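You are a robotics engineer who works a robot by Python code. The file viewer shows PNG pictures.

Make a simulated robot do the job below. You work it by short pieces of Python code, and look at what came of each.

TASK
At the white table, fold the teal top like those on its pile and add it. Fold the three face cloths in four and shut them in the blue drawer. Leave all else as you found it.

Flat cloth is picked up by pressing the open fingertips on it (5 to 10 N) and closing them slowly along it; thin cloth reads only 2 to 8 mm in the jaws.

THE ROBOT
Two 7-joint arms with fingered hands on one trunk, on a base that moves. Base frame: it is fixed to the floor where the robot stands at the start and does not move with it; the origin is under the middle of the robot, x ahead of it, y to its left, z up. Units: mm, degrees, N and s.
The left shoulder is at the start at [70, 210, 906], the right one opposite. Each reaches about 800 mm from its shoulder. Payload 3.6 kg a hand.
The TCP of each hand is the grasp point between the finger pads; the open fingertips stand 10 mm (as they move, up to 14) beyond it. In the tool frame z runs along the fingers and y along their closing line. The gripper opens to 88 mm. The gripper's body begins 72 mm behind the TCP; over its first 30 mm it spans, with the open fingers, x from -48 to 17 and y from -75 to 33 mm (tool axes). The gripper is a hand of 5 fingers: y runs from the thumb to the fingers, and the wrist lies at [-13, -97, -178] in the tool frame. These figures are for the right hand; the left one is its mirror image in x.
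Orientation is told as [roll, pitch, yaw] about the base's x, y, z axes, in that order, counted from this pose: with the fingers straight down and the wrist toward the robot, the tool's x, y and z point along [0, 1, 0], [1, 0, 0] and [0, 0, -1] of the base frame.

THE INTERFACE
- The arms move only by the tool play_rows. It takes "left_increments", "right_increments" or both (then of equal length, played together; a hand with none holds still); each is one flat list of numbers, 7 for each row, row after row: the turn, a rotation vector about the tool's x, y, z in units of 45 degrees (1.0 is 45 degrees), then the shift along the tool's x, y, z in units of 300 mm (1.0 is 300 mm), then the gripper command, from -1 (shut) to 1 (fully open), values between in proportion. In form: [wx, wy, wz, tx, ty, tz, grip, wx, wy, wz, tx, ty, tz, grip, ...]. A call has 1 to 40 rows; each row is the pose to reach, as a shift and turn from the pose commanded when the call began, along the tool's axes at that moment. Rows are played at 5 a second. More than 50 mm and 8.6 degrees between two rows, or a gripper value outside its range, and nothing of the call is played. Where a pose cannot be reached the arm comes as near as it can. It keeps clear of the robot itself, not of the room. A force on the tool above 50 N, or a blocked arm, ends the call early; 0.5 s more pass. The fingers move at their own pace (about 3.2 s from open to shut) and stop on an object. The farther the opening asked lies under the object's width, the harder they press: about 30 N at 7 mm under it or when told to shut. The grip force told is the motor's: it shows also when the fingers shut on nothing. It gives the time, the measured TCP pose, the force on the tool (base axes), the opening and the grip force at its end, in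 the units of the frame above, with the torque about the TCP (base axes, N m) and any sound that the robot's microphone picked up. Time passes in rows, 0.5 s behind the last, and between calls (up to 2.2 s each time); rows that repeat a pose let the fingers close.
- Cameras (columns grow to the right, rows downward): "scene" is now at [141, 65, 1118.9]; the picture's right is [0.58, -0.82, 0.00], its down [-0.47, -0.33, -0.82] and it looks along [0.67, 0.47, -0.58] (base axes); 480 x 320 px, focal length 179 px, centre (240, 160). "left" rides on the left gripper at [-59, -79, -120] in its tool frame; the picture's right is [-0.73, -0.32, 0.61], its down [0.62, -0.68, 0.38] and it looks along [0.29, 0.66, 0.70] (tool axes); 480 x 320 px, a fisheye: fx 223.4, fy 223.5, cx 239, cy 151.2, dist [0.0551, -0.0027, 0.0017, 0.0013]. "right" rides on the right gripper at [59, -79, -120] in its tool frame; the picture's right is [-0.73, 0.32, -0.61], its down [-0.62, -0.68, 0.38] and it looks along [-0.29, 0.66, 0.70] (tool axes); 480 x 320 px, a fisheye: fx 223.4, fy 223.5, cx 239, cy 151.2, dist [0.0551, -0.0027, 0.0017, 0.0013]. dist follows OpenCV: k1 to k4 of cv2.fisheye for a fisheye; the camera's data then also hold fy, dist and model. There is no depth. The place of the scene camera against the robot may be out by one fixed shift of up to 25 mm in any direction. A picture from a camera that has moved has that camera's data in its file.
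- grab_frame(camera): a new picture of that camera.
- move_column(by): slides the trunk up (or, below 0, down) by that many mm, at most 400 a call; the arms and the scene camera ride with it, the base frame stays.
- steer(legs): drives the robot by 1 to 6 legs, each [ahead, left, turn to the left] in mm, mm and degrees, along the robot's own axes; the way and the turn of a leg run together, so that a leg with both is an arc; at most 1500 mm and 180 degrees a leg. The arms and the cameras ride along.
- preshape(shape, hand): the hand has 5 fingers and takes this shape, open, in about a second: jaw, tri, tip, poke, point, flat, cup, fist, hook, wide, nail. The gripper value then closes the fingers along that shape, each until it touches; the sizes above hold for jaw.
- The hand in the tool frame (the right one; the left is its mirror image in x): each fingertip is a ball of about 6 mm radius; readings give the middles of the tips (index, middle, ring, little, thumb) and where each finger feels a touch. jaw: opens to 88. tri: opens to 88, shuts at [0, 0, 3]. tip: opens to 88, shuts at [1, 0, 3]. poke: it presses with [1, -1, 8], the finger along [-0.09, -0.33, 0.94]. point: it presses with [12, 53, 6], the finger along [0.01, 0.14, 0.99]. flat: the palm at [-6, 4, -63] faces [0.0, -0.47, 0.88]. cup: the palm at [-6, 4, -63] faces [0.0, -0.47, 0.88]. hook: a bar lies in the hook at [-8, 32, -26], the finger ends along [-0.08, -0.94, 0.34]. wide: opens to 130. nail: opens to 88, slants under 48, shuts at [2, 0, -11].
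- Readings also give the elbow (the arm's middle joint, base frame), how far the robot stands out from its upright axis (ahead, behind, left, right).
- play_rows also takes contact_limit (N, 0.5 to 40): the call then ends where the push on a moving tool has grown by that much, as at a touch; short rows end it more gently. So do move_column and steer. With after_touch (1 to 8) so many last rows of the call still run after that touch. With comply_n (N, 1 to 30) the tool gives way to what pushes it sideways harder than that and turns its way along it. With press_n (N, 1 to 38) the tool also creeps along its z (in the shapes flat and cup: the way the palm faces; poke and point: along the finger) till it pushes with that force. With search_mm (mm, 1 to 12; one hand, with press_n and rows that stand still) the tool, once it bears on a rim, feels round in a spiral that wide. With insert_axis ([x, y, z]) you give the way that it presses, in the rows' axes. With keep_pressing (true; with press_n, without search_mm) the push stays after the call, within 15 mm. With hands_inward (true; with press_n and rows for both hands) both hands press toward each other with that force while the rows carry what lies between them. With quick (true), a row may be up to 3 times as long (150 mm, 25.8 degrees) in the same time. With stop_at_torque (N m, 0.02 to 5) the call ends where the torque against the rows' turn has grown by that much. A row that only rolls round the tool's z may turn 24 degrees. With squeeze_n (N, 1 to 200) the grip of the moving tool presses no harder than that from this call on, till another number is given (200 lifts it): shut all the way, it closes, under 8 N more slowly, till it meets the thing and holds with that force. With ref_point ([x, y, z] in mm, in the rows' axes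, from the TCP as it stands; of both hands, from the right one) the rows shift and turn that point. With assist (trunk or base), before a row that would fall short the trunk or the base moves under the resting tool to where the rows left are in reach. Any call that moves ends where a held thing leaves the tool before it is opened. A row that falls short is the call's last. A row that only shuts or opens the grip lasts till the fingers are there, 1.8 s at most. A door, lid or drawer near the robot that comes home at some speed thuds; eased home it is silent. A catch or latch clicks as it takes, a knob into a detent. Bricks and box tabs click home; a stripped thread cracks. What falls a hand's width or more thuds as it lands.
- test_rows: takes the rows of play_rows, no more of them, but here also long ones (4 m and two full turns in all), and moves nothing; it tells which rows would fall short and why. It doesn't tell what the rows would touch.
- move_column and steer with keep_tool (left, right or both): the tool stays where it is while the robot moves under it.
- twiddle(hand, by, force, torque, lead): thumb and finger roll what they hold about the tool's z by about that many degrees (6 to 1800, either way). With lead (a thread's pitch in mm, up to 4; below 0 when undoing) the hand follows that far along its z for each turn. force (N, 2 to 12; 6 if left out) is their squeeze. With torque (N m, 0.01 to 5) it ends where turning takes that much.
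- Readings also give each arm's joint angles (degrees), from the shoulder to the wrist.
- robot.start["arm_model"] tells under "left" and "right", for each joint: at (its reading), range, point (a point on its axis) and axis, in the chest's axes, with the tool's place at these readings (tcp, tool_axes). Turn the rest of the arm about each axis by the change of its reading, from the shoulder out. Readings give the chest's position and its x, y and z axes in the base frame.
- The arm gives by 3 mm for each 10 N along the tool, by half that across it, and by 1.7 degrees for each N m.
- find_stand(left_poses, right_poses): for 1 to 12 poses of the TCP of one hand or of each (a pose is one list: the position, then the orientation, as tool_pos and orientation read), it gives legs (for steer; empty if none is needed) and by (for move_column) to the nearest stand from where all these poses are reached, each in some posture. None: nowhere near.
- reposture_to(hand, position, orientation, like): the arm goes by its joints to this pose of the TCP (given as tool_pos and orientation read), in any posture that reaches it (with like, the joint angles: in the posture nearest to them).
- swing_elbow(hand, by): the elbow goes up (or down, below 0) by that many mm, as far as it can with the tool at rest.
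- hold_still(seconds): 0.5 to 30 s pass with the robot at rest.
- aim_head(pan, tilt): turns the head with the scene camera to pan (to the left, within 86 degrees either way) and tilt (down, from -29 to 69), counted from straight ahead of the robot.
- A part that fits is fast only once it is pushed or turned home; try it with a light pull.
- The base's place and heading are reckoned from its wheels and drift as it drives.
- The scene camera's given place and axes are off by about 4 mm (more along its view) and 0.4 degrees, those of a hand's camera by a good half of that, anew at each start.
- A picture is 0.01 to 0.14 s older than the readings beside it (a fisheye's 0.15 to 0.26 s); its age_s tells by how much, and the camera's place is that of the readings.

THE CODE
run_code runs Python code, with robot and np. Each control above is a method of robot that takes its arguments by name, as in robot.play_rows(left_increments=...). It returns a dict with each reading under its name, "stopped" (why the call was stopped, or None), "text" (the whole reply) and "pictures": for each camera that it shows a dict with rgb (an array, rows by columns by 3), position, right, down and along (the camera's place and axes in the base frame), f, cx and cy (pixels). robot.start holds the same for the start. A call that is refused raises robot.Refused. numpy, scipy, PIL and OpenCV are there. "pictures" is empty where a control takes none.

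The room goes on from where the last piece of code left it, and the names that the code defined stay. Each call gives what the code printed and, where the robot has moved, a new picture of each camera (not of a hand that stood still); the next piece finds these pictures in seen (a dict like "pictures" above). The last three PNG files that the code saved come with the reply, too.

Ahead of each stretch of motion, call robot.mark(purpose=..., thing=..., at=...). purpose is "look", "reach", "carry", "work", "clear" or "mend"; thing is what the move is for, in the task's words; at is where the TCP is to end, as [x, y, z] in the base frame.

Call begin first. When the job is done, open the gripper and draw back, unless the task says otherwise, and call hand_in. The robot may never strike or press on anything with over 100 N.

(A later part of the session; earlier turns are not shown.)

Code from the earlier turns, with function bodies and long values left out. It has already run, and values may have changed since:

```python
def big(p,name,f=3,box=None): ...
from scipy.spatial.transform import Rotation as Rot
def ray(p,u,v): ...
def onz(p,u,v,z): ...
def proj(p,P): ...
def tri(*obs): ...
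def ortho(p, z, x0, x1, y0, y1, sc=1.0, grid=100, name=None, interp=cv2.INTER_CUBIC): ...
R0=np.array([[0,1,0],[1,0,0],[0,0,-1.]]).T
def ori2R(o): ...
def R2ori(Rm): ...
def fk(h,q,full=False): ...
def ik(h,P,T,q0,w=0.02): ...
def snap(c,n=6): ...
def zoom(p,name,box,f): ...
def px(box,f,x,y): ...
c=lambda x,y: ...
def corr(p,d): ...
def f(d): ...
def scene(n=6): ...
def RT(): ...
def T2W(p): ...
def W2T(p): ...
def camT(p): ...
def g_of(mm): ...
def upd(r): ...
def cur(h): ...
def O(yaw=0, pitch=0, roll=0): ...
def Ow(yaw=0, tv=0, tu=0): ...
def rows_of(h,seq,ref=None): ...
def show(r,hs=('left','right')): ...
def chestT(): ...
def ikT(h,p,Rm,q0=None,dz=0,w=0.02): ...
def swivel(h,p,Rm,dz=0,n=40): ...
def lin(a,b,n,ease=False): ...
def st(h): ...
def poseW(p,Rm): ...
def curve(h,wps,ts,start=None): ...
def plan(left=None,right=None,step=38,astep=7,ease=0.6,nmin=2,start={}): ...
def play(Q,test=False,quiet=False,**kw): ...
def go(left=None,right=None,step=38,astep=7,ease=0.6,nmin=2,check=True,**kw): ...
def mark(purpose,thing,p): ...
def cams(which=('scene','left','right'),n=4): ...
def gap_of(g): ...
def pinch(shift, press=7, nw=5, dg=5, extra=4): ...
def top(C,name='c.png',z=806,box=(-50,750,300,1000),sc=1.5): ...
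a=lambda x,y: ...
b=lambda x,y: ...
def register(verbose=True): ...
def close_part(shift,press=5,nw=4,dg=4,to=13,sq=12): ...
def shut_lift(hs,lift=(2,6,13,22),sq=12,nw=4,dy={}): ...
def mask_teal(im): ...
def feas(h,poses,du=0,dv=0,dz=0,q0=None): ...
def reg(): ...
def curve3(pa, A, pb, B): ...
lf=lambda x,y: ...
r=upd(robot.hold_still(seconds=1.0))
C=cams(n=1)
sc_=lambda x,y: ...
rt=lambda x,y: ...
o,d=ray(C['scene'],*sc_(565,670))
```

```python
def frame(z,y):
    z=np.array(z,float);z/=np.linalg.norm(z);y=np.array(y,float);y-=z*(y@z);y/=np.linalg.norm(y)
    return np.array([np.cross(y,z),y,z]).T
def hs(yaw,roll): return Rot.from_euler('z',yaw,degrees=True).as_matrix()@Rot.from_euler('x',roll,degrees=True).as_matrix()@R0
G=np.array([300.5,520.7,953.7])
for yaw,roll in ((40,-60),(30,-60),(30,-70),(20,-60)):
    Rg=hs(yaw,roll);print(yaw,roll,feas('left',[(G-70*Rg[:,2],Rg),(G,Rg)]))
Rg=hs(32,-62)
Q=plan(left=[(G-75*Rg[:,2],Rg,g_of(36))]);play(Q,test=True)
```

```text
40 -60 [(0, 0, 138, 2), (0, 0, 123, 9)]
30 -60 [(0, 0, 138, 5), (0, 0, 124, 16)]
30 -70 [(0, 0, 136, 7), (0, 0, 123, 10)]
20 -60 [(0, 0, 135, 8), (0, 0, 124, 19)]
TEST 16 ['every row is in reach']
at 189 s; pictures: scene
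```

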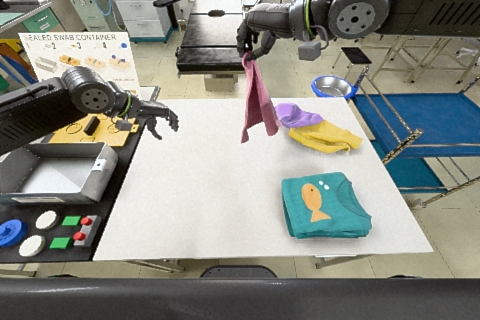

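```python
mark('reach','pink face cloth',[350,600,975])
pr,Rr=cur('right');Rz=lambda a:Rot.from_euler('z',a,degrees=True).as_matrix()
Rg=hs(22,-62);G=np.array([355,595,975.])
r=go(left=[(G-95*Rg[:,2],Rg,g_of(36))],right=[(pr+[50,70,20],Rz(-12)@Rr,-1)],ease=1)
r=upd(robot.hold_still(seconds=1.0))
C=cams(n=1)
zoom(C['scene'],'c.png',(160,10,320,170),7);zoom(C['right'],'b.png',(20,160,280,320),5);zoom(C['left'],'a.png',(120,0,480,280),3.5);
```

```text
TEST 17 ['every row is in reach']
l [ 324.   673.5 1019.8] [-61.9  -0.1  22.2] F [-5.6  0.1  1.8] gap 36.4 0.0 q [38, 64, -52, 131, 20, -43, 125]
r [ 380.8  591.4 1190.5] [ -7.2 -27.1  46.3] F [-1.   0.4 -1. ] gap 10.3 12.4 q [123, 27, -109, 102, 66, -31, 53]
t 192.7 chest z 1184.0 left joints allow a turn about the tool's z of: [360.0, -100.0] | right joints allow a turn about the tool's z of: [130.0, -10.0]
at 194 s; pictures: scene, right, left, c.png, b.png, a.png
```

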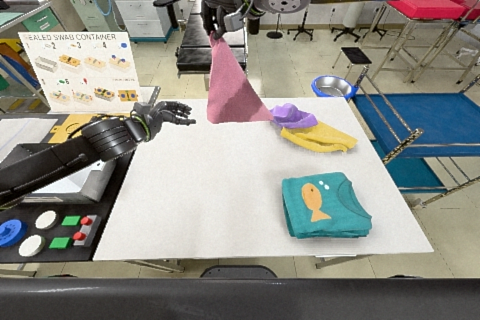

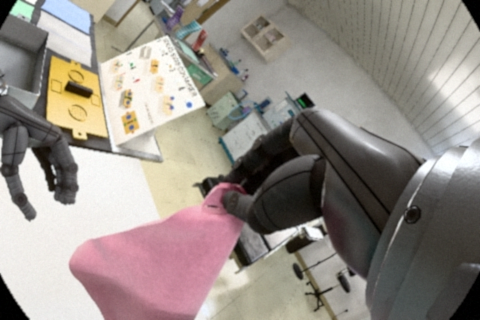

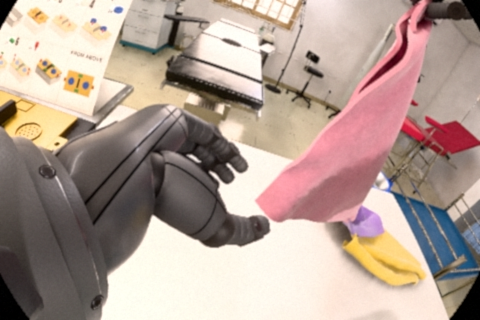

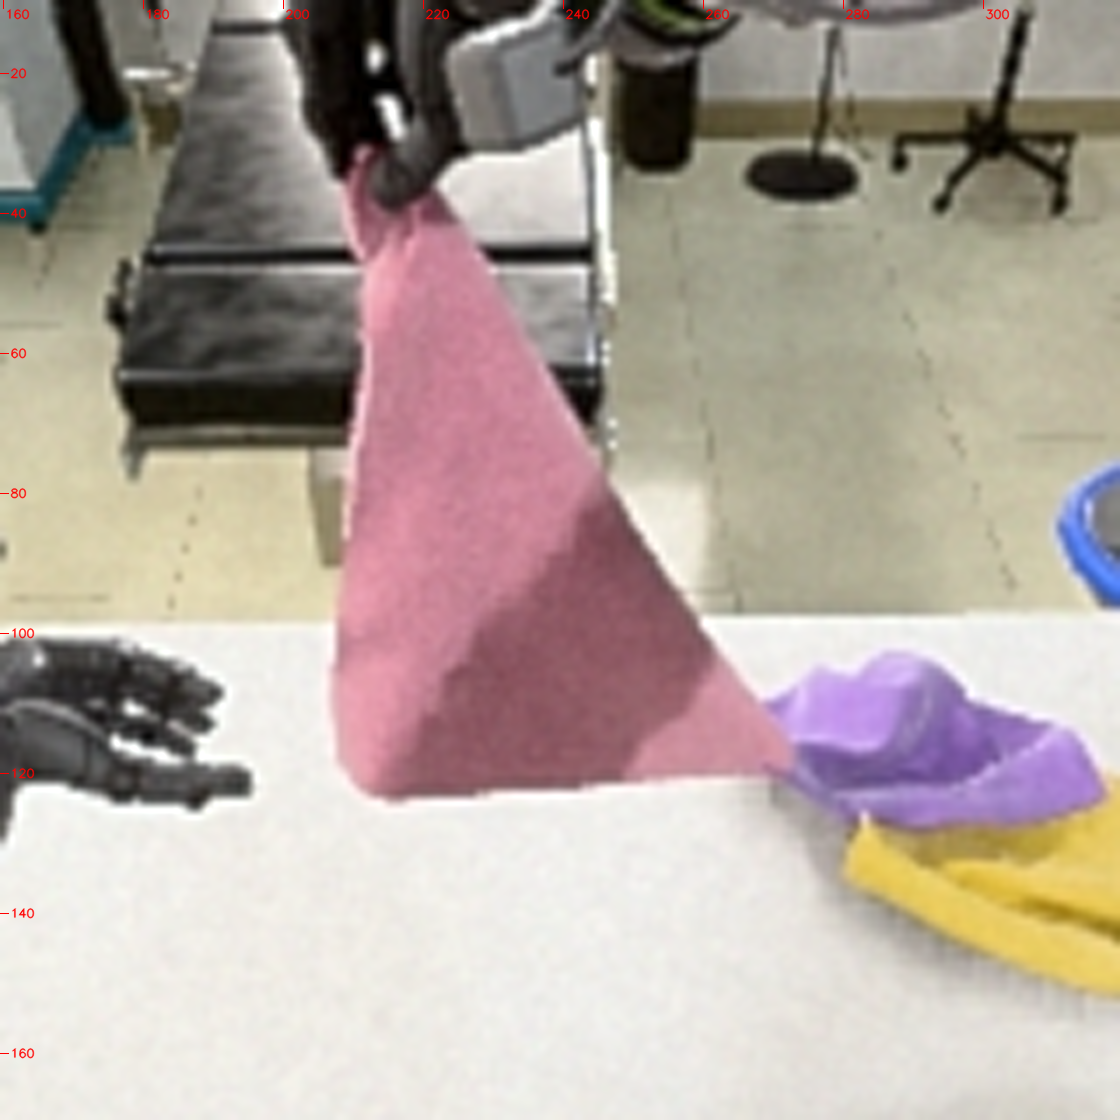

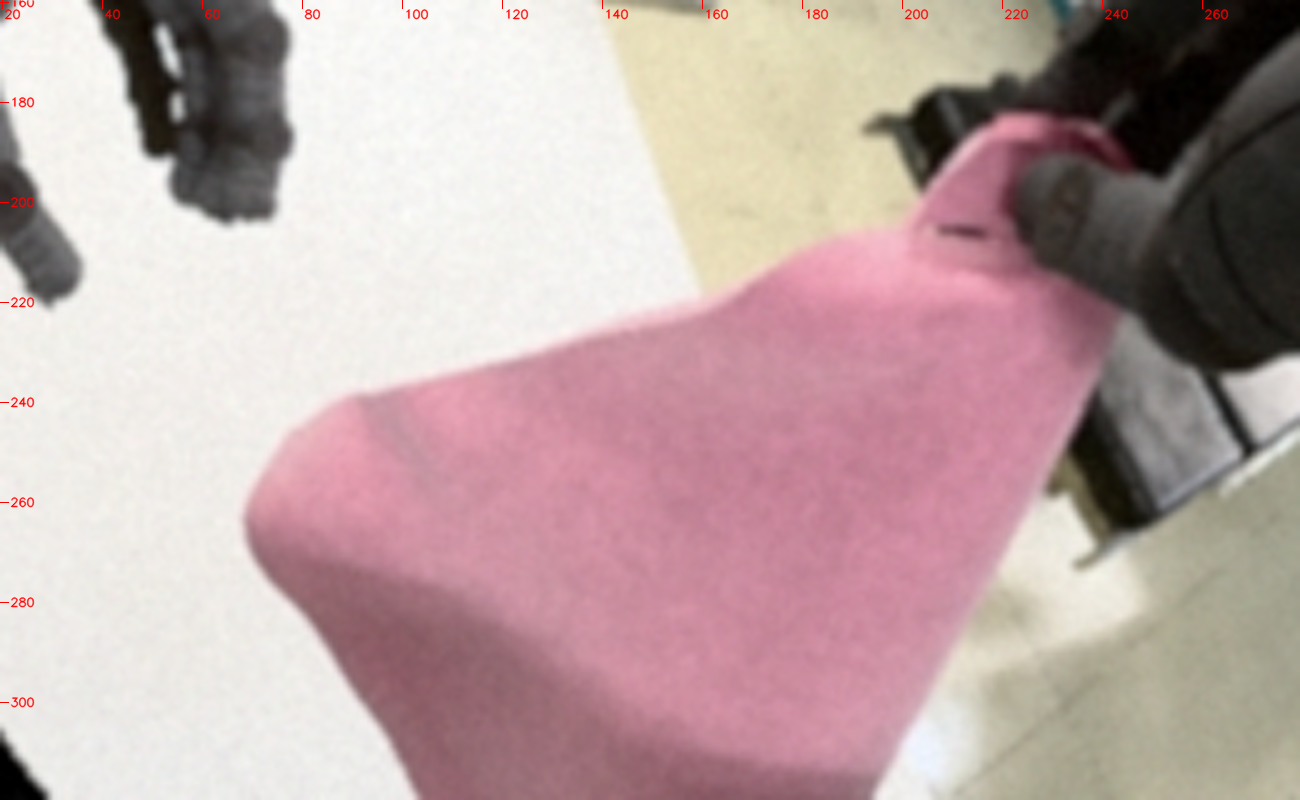

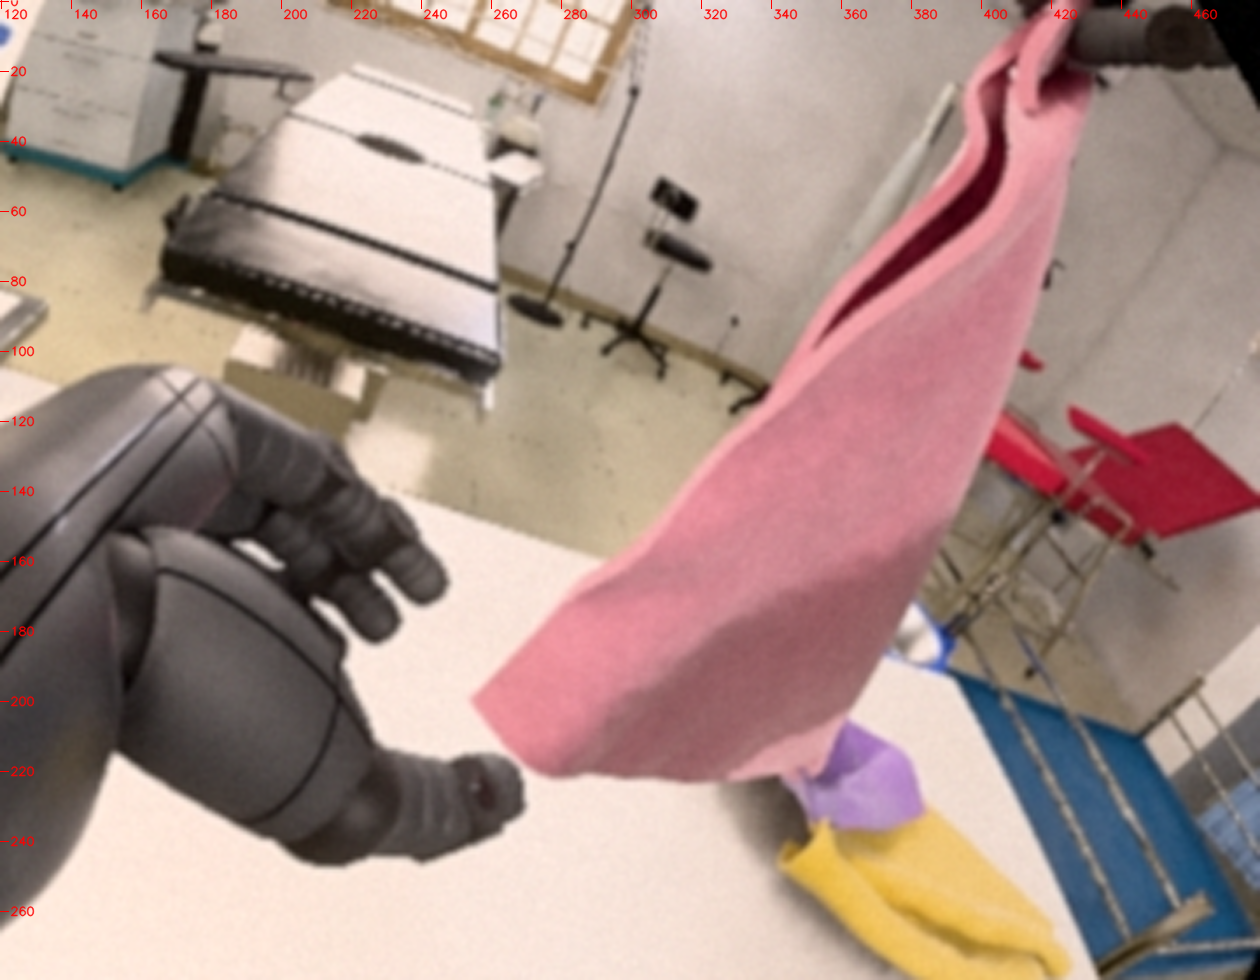

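```python
show(r);print(W2T(r['left_elbow']),r['left_moment'])
C=cams(n=6)
zoom(C['scene'],'c.png',(245,90,335,150),14);zoom(C['left'],'a.png',(310,180,410,260),12);
sc_=lambda x,y:px((160,10),7,x,y); lf=lambda x,y:px((120,0),3.5,x,y); rt=lambda x,y:px((20,160),5,x,y)
print('low',tri((C['scene'],*sc_(795,768)),(C['left'],*lf(825,765))))
for x in curve3(C['left'],[lf(472,698),lf(545,775),lf(570,595)],C['scene'],[sc_(345,520),sc_(332,690),sc_(338,755),sc_(370,797),sc_(430,797)]): print(x)
```

```text
l [ 324.1  673.5 1019.8] [-61.9  -0.1  22.2] F [-5.8  0.3  1.8] gap 36.4 0.1 q [38, 64, -52, 131, 20, -43, 125]
r [ 381.2  591.2 1190.7] [ -7.2 -27.1  46.3] F [-0.7  0.3 -1. ] gap 10.3 12.7 q [123, 27, -109, 102, 66, -31, 53]
t 193.7 chest z 1184.0 left_mean force: [-5.66, -0.73, 1.86] | right_mean force: [-0.64, 0.32, -0.66]
[   1.6 1025.9 1075. ] [0.12, -0.05, 0.41]
low (array([443.9, 406.3, 896.7]), [1.6, 1.6])
(array([389.3, 632.9, 944.9]), 0.0)
(array([350.4, 618.7, 964.4]), 0.9)
(array([ 376.2,  631.5, 1007.6]), 0.6)
at 195 s; pictures: c.png, a.png
```

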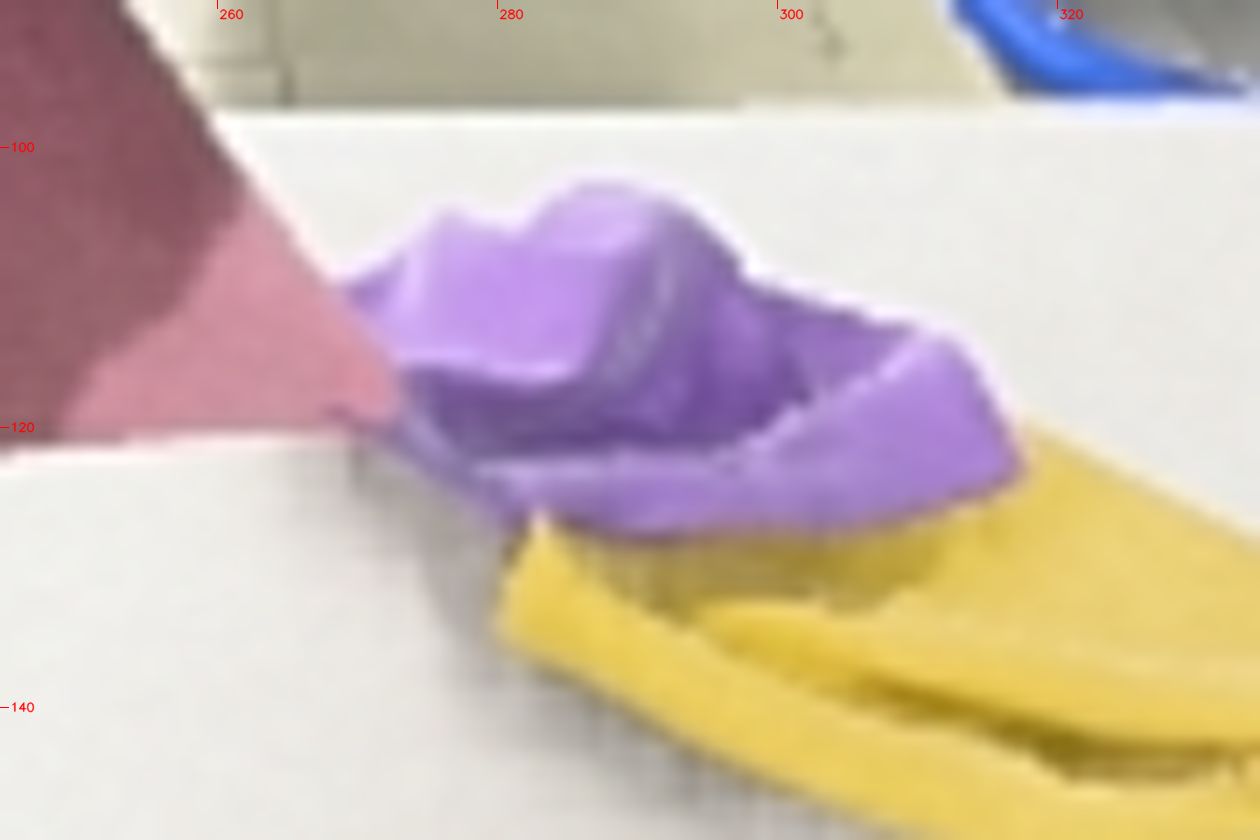

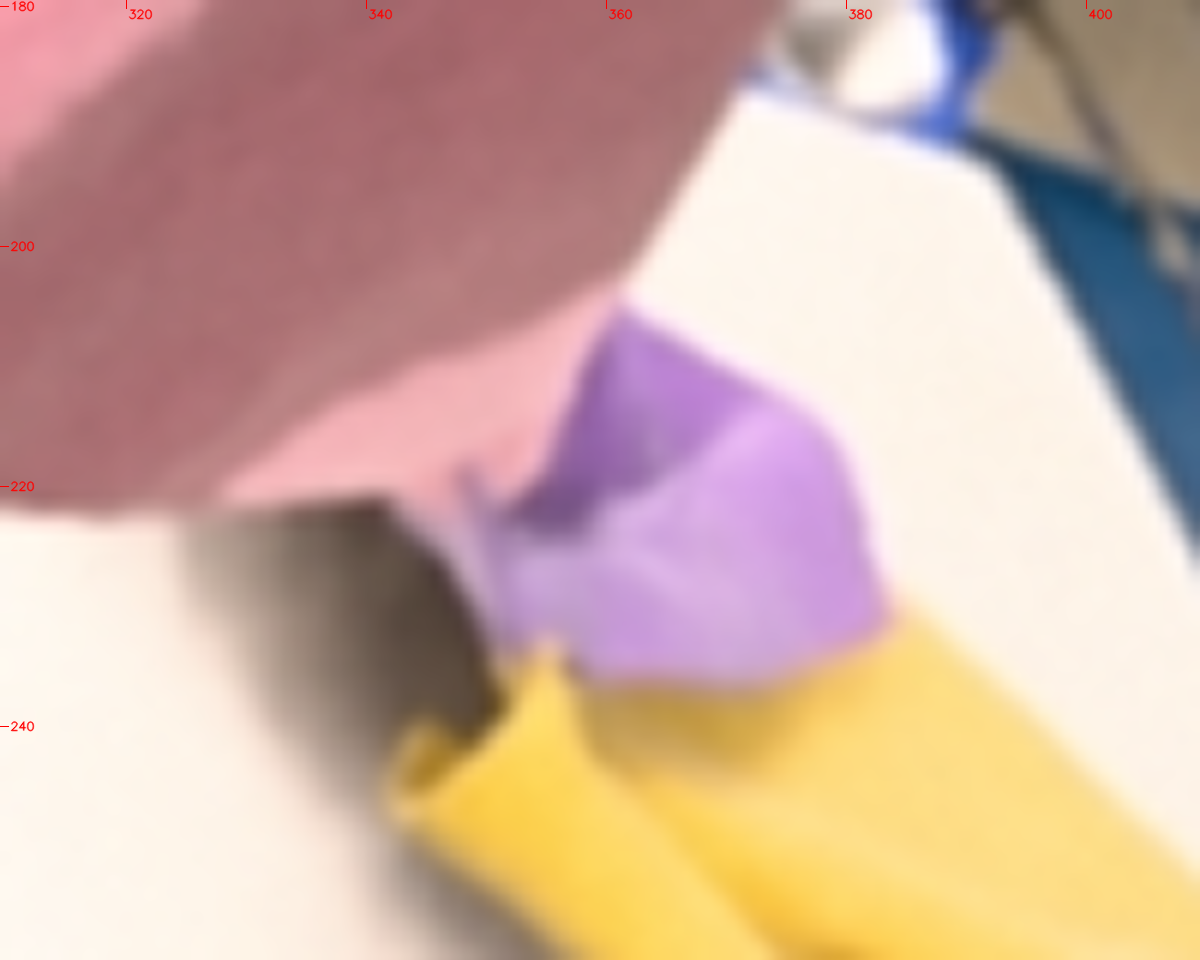

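```python
Cp=C
mark('reach','pink face cloth',[372,622,968])
Rg=hs(10,-62)
r=go(left=[([358,672,992],Rg,g_of(50))],step=16)
C=cams(n=3)
zoom(Cp['left'],'b.png',(220,130,360,250),8);zoom(C['left'],'a.png',(200,100,380,260),7);zoom(C['right'],'c.png',(20,170,160,320),7);
```

```text
TEST 3 ['every row is in reach']
l [357.2 672.2 991.7] [-61.9   0.2  10. ] F [-6.1 -1.1  3.1] gap 48.4 0.0 q [50, 63, -64, 115, 43, -22, 102]
t 196.5 chest z 1184.0 left joints allow a turn about the tool's z of: [120.0, -150.0]
at 197 s; pictures: scene, left, b.png, a.png, c.png
```

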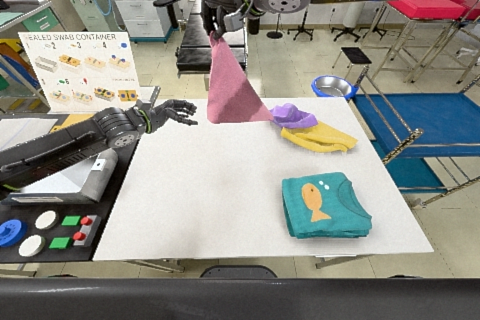

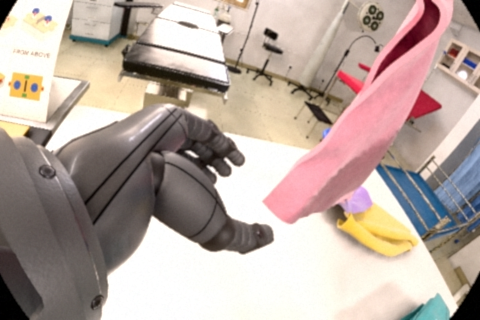

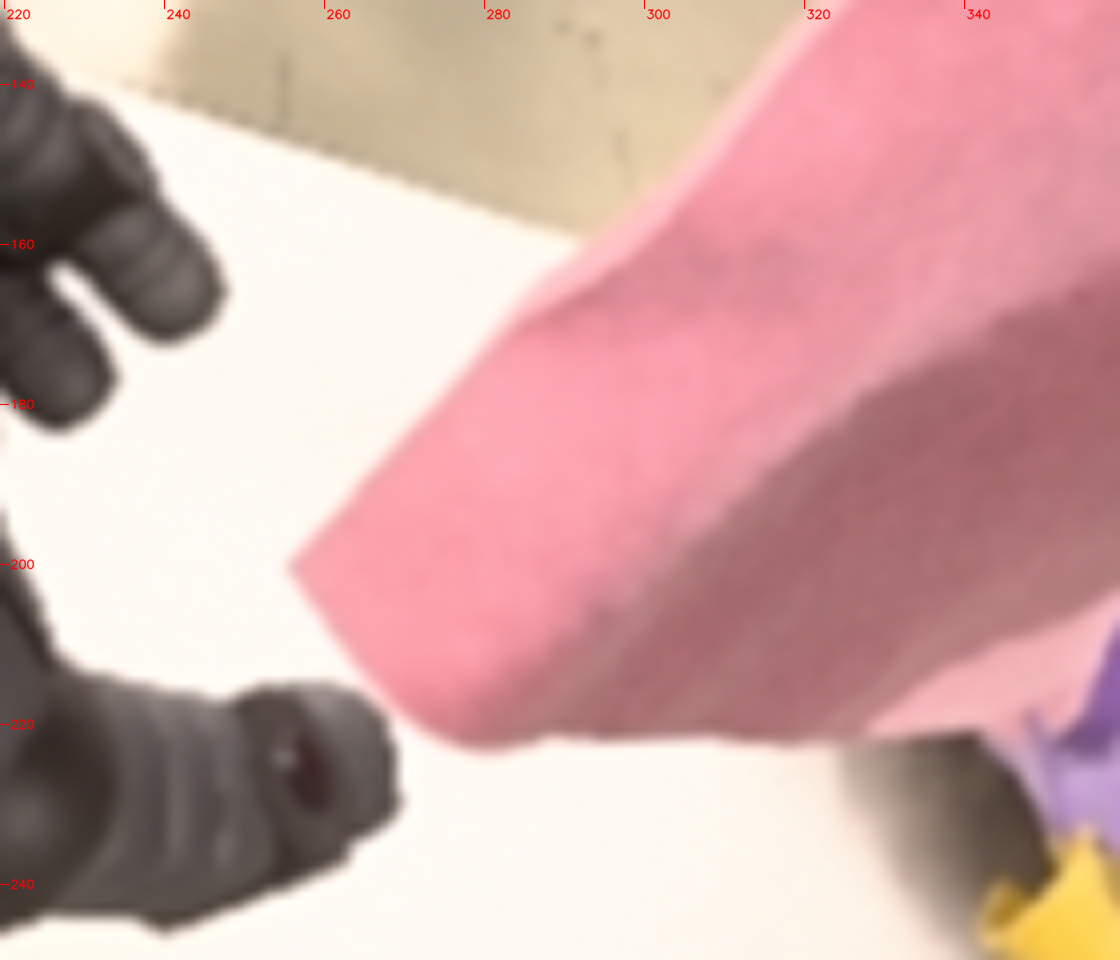

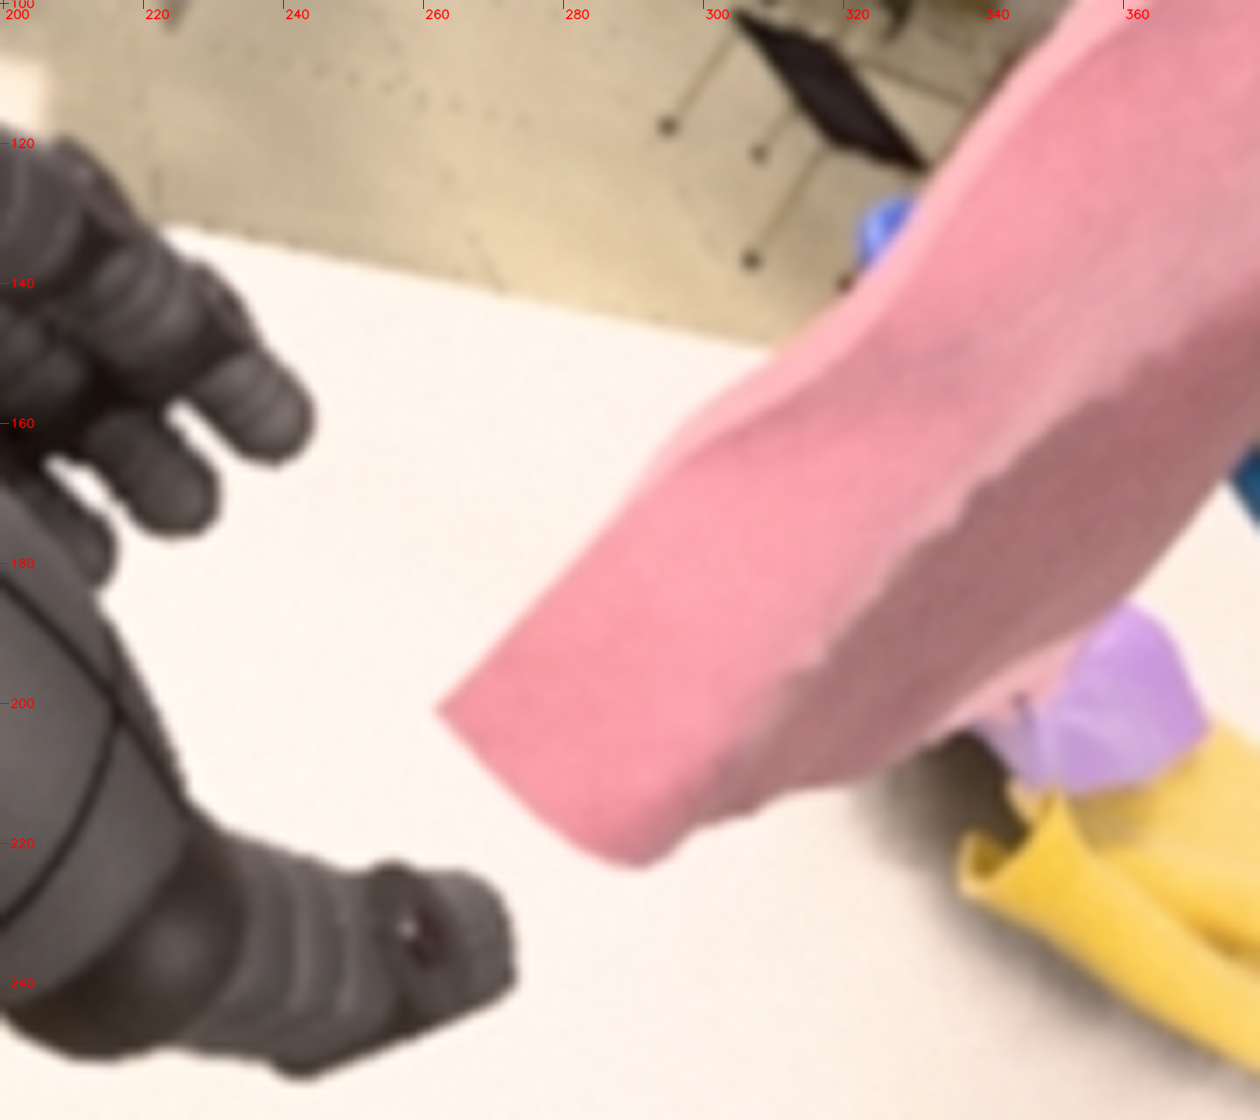

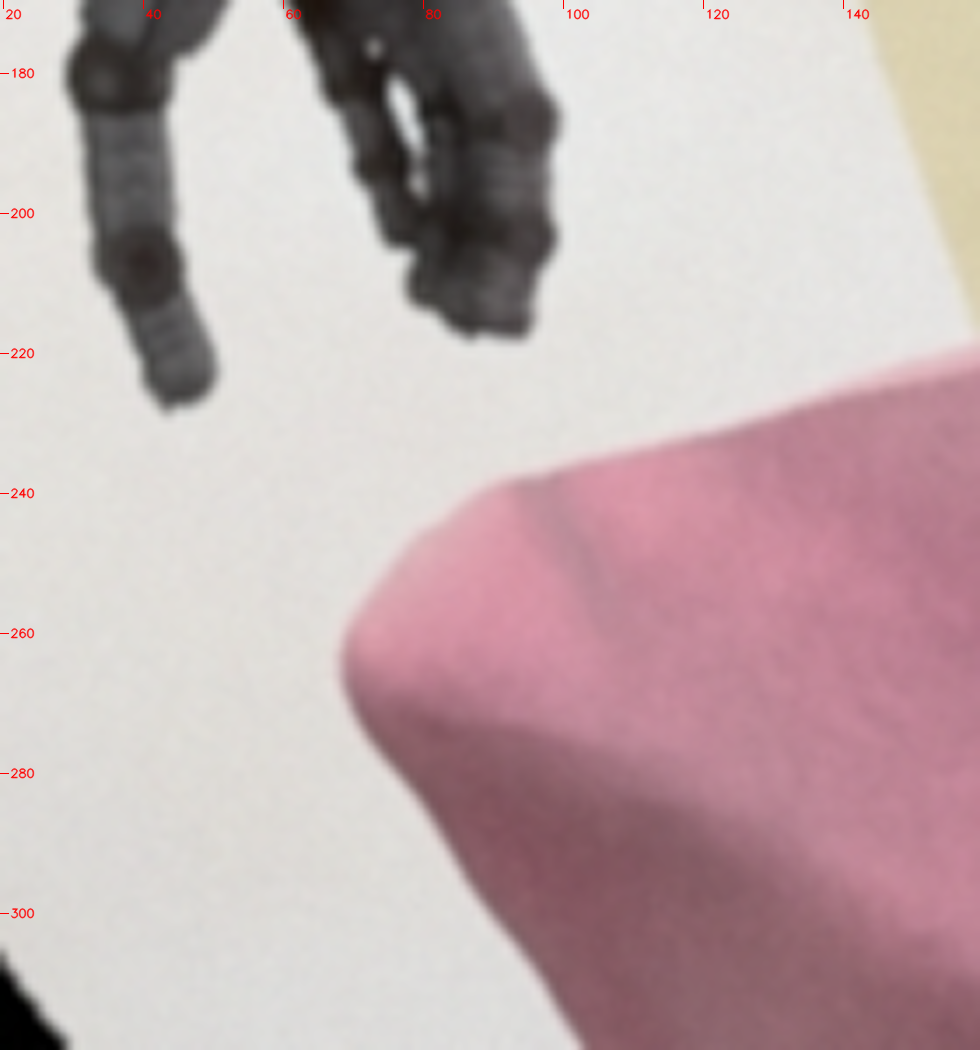

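```python
a=lambda x,y:px((220,130),8,x,y); b=lambda x,y:px((200,100),7,x,y)
print('tip',tri((Cp['left'],*a(287,568)),(C['left'],*b(434,710))))
print('curl',tri((Cp['left'],*a(485,752)),(C['left'],*b(635,868))))
print('upper',tri((Cp['left'],*a(520,325)),(C['left'],*b(685,460))))
print('purple tip',tri((Cp['left'],*a(1030,712)),(C['left'],*b(1020,697))))
```

```text
tip (array([379.8, 635.4, 953.8]), [0.5, 0.5])
curl (array([364.2, 600.4, 942.1]), [0.5, 0.5])
upper (array([ 376.6,  629.1, 1007.7]), [0.3, 0.3])
purple tip (array([438.3, 428.3, 899.2]), [0.3, 0.3])
at 197 s; pictures: none, as the robot has not moved
```

```python
G=np.array([372.5,620,965.]);Rg=hs(-20,-64)
r=go(left=[(G-36*Rg[:,2],Rg,g_of(32)),(G,Rg,g_of(26))],step=12)
r=play({'left':[(G,Rg,g_of(g)) for g in (20,14)]+[(G,Rg,-1)]*3},squeeze_n=14);print(r['left_fingertips'])
C=cams(n=2)
zoom(C['left'],'a.png',(180,80,380,260),6);zoom(C['right'],'c.png',(20,170,160,320),7);
```

```text
TEST 8 ['every row is in reach']
l [373.2 619.2 965.6] [-64.2  -0.1 -19.9] F [-4.5 -3.3  3.2] gap 25.0 0.1 q [57, 47, -68, 86, 129, -35, 5]
t 198.7 chest z 1184.4 left joints allow a turn about the tool's z of: [60.0, -110.0]
l [372.6 620.4 964.7] [-64.2   0.  -19.9] F [-4.3 -3.9  3.4] gap 7.9 14.0 q [57, 47, -68, 86, 129, -35, 5]
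t 200.5 chest z 1184.4 left_mean force: [-3.89, -4.13, 3.31] | right_mean force: [-0.37, 0.21, -0.52] | left joints allow a turn about the tool's z of: [60.0, -110.0]
[[-5.1, 7.7, 3.6], [9.1, 6.7, 2.2], [23.5, 4.9, -0.4], [35.4, 6.7, -9.6], [-1.7, -1.6, 0.4]]
at 201 s; pictures: scene, left, a.png, c.png
```

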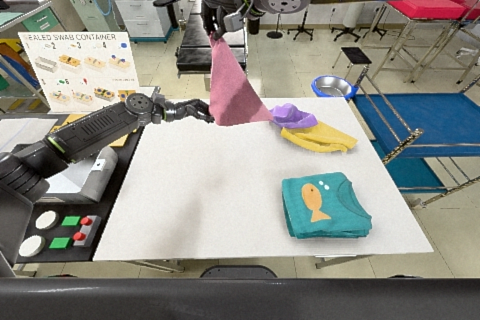

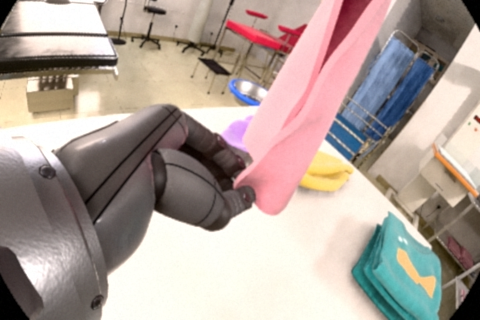

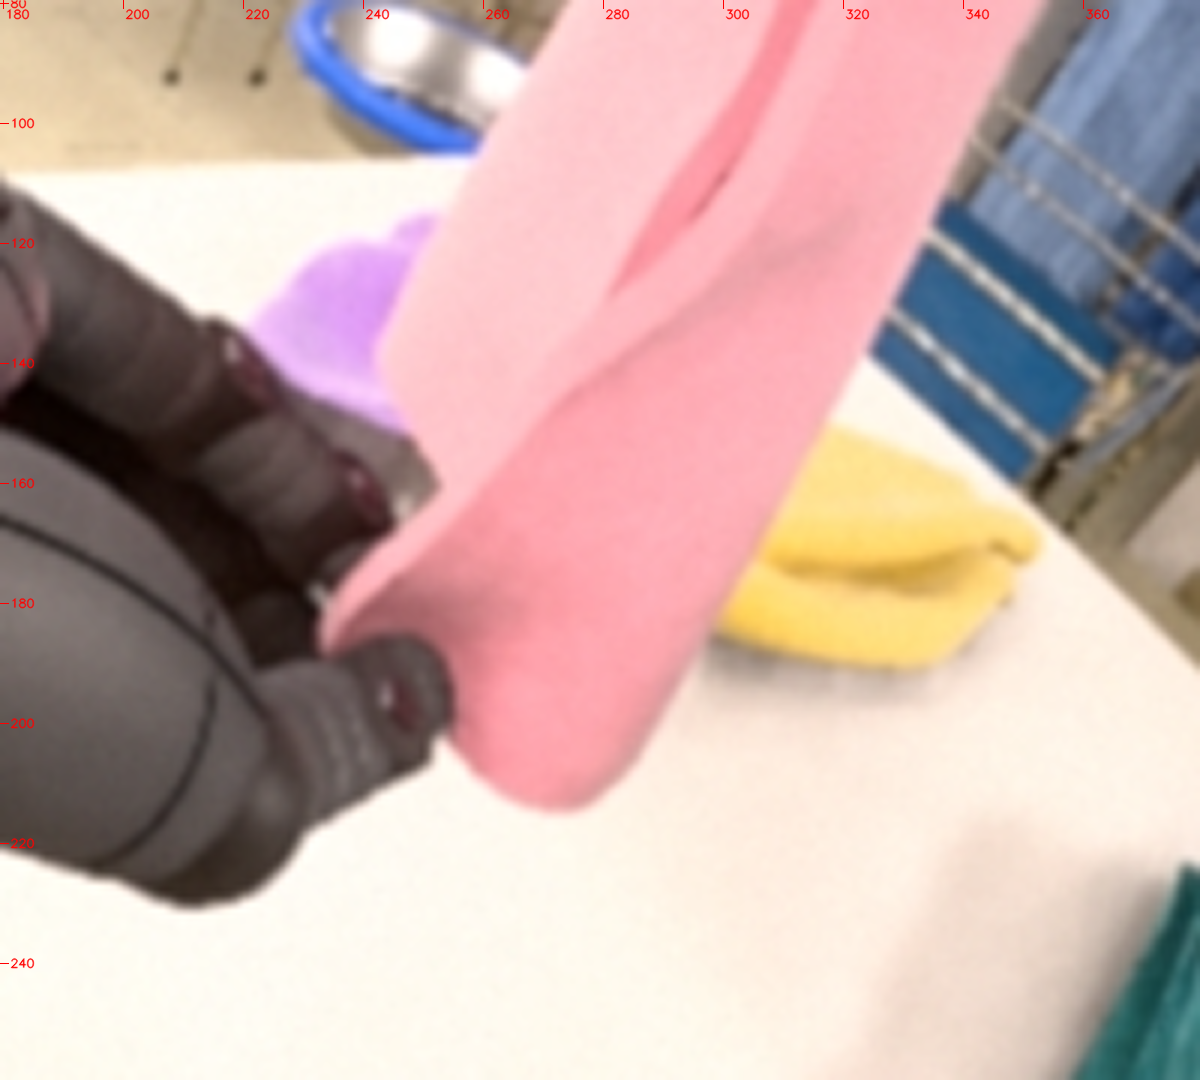

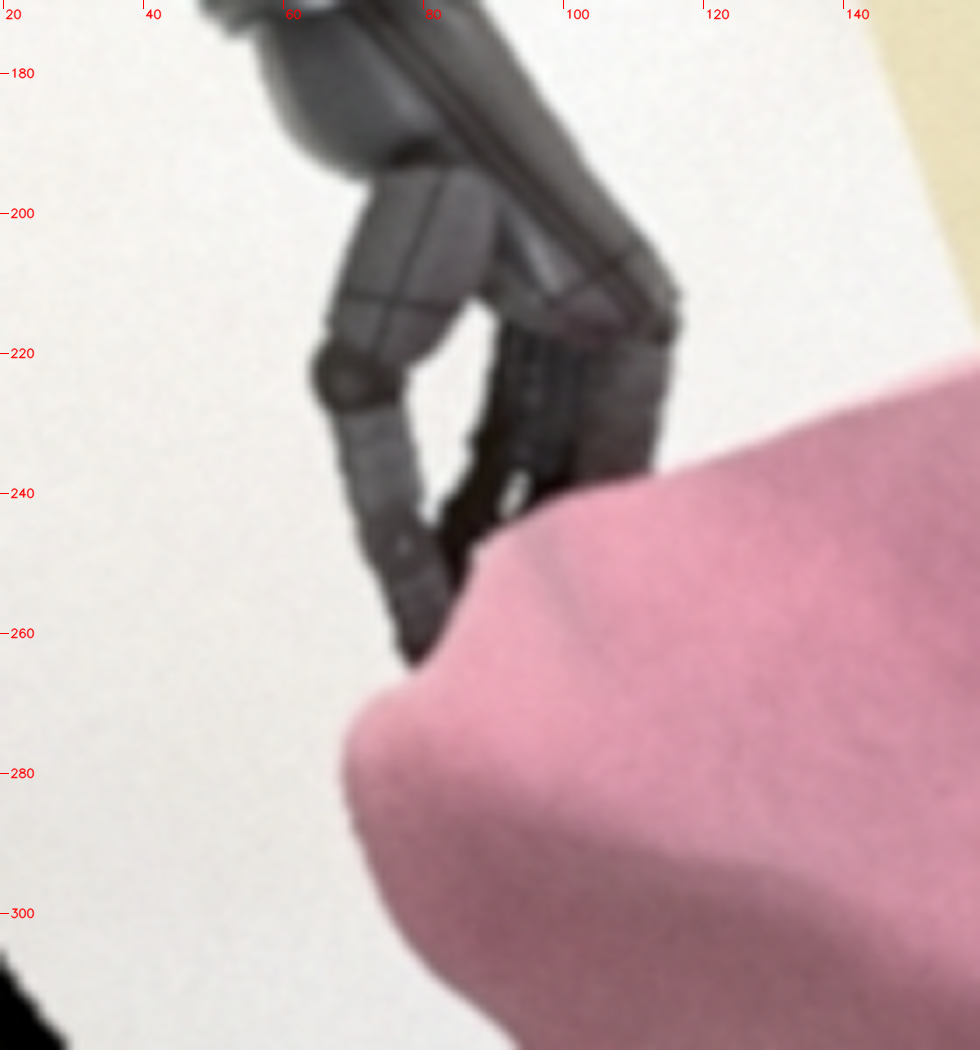

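```python
mark('mend','purple face cloth',[440,330,960])
pr,Rr=cur('right');pl,Rl=cur('left')
Q0={'right':[(pr+[0,-10,-25],Rr,-1),(pr+[0,-25,-55],Rr,g_of(16)),(pr+[0,-35,-70],Rr,g_of(24)),(pr+[0,-45,-72],Rr,g_of(30))],
    'left':[(pl+[0,2,8],Rl,-1),(pl+[1,4,20],Rl,-1),(pl+[2,6,32],Rl,-1),(pl+[3,8,42],Rl,-1)]}
Q1=plan(right=[([400,420,1100],Ow(45,-10,10),g_of(30)),([440,325,970],O(40),g_of(30))],left=[([378,630,1022],hs(-8,-62),-1),([380,630,1030],hs(5,-60),-1)],start={h:Q0[h][-1] for h in Q0})
Q={h:Q0[h]+Q1[h] for h in Q0}
if play(Q,test=True): r=play(Q)
C=cams(n=3)
zoom(C['scene'],'c.png',(190,70,370,180),7);zoom(C['right'],'b.png',(20,40,340,320),4);zoom(C['left'],'a.png',(180,80,420,300),5);
```

```text
TEST 12 ['every row is in reach']
r [438.4 325.5 968.3] [ 0.3 -0.1 39.8] F [ 0.   0.2 -0.4] gap 29.5 0.0 q [102, 44, -118, 78, 115, -38, -18]
l [ 379.6  628.8 1030. ] [-59.6  -0.3   4.6] F [-5.4 -1.6  2.1] gap 2.0 13.8 q [79, 57, -90, 111, 50, -20, 104]
t 203.7 chest z 1184.8 left joints allow a turn about the tool's z of: [120.0, -130.0] | right joints allow a turn about the tool's z of: [120.0, -50.0]
at 205 s; pictures: scene, right, left, c.png, b.png, a.png
```

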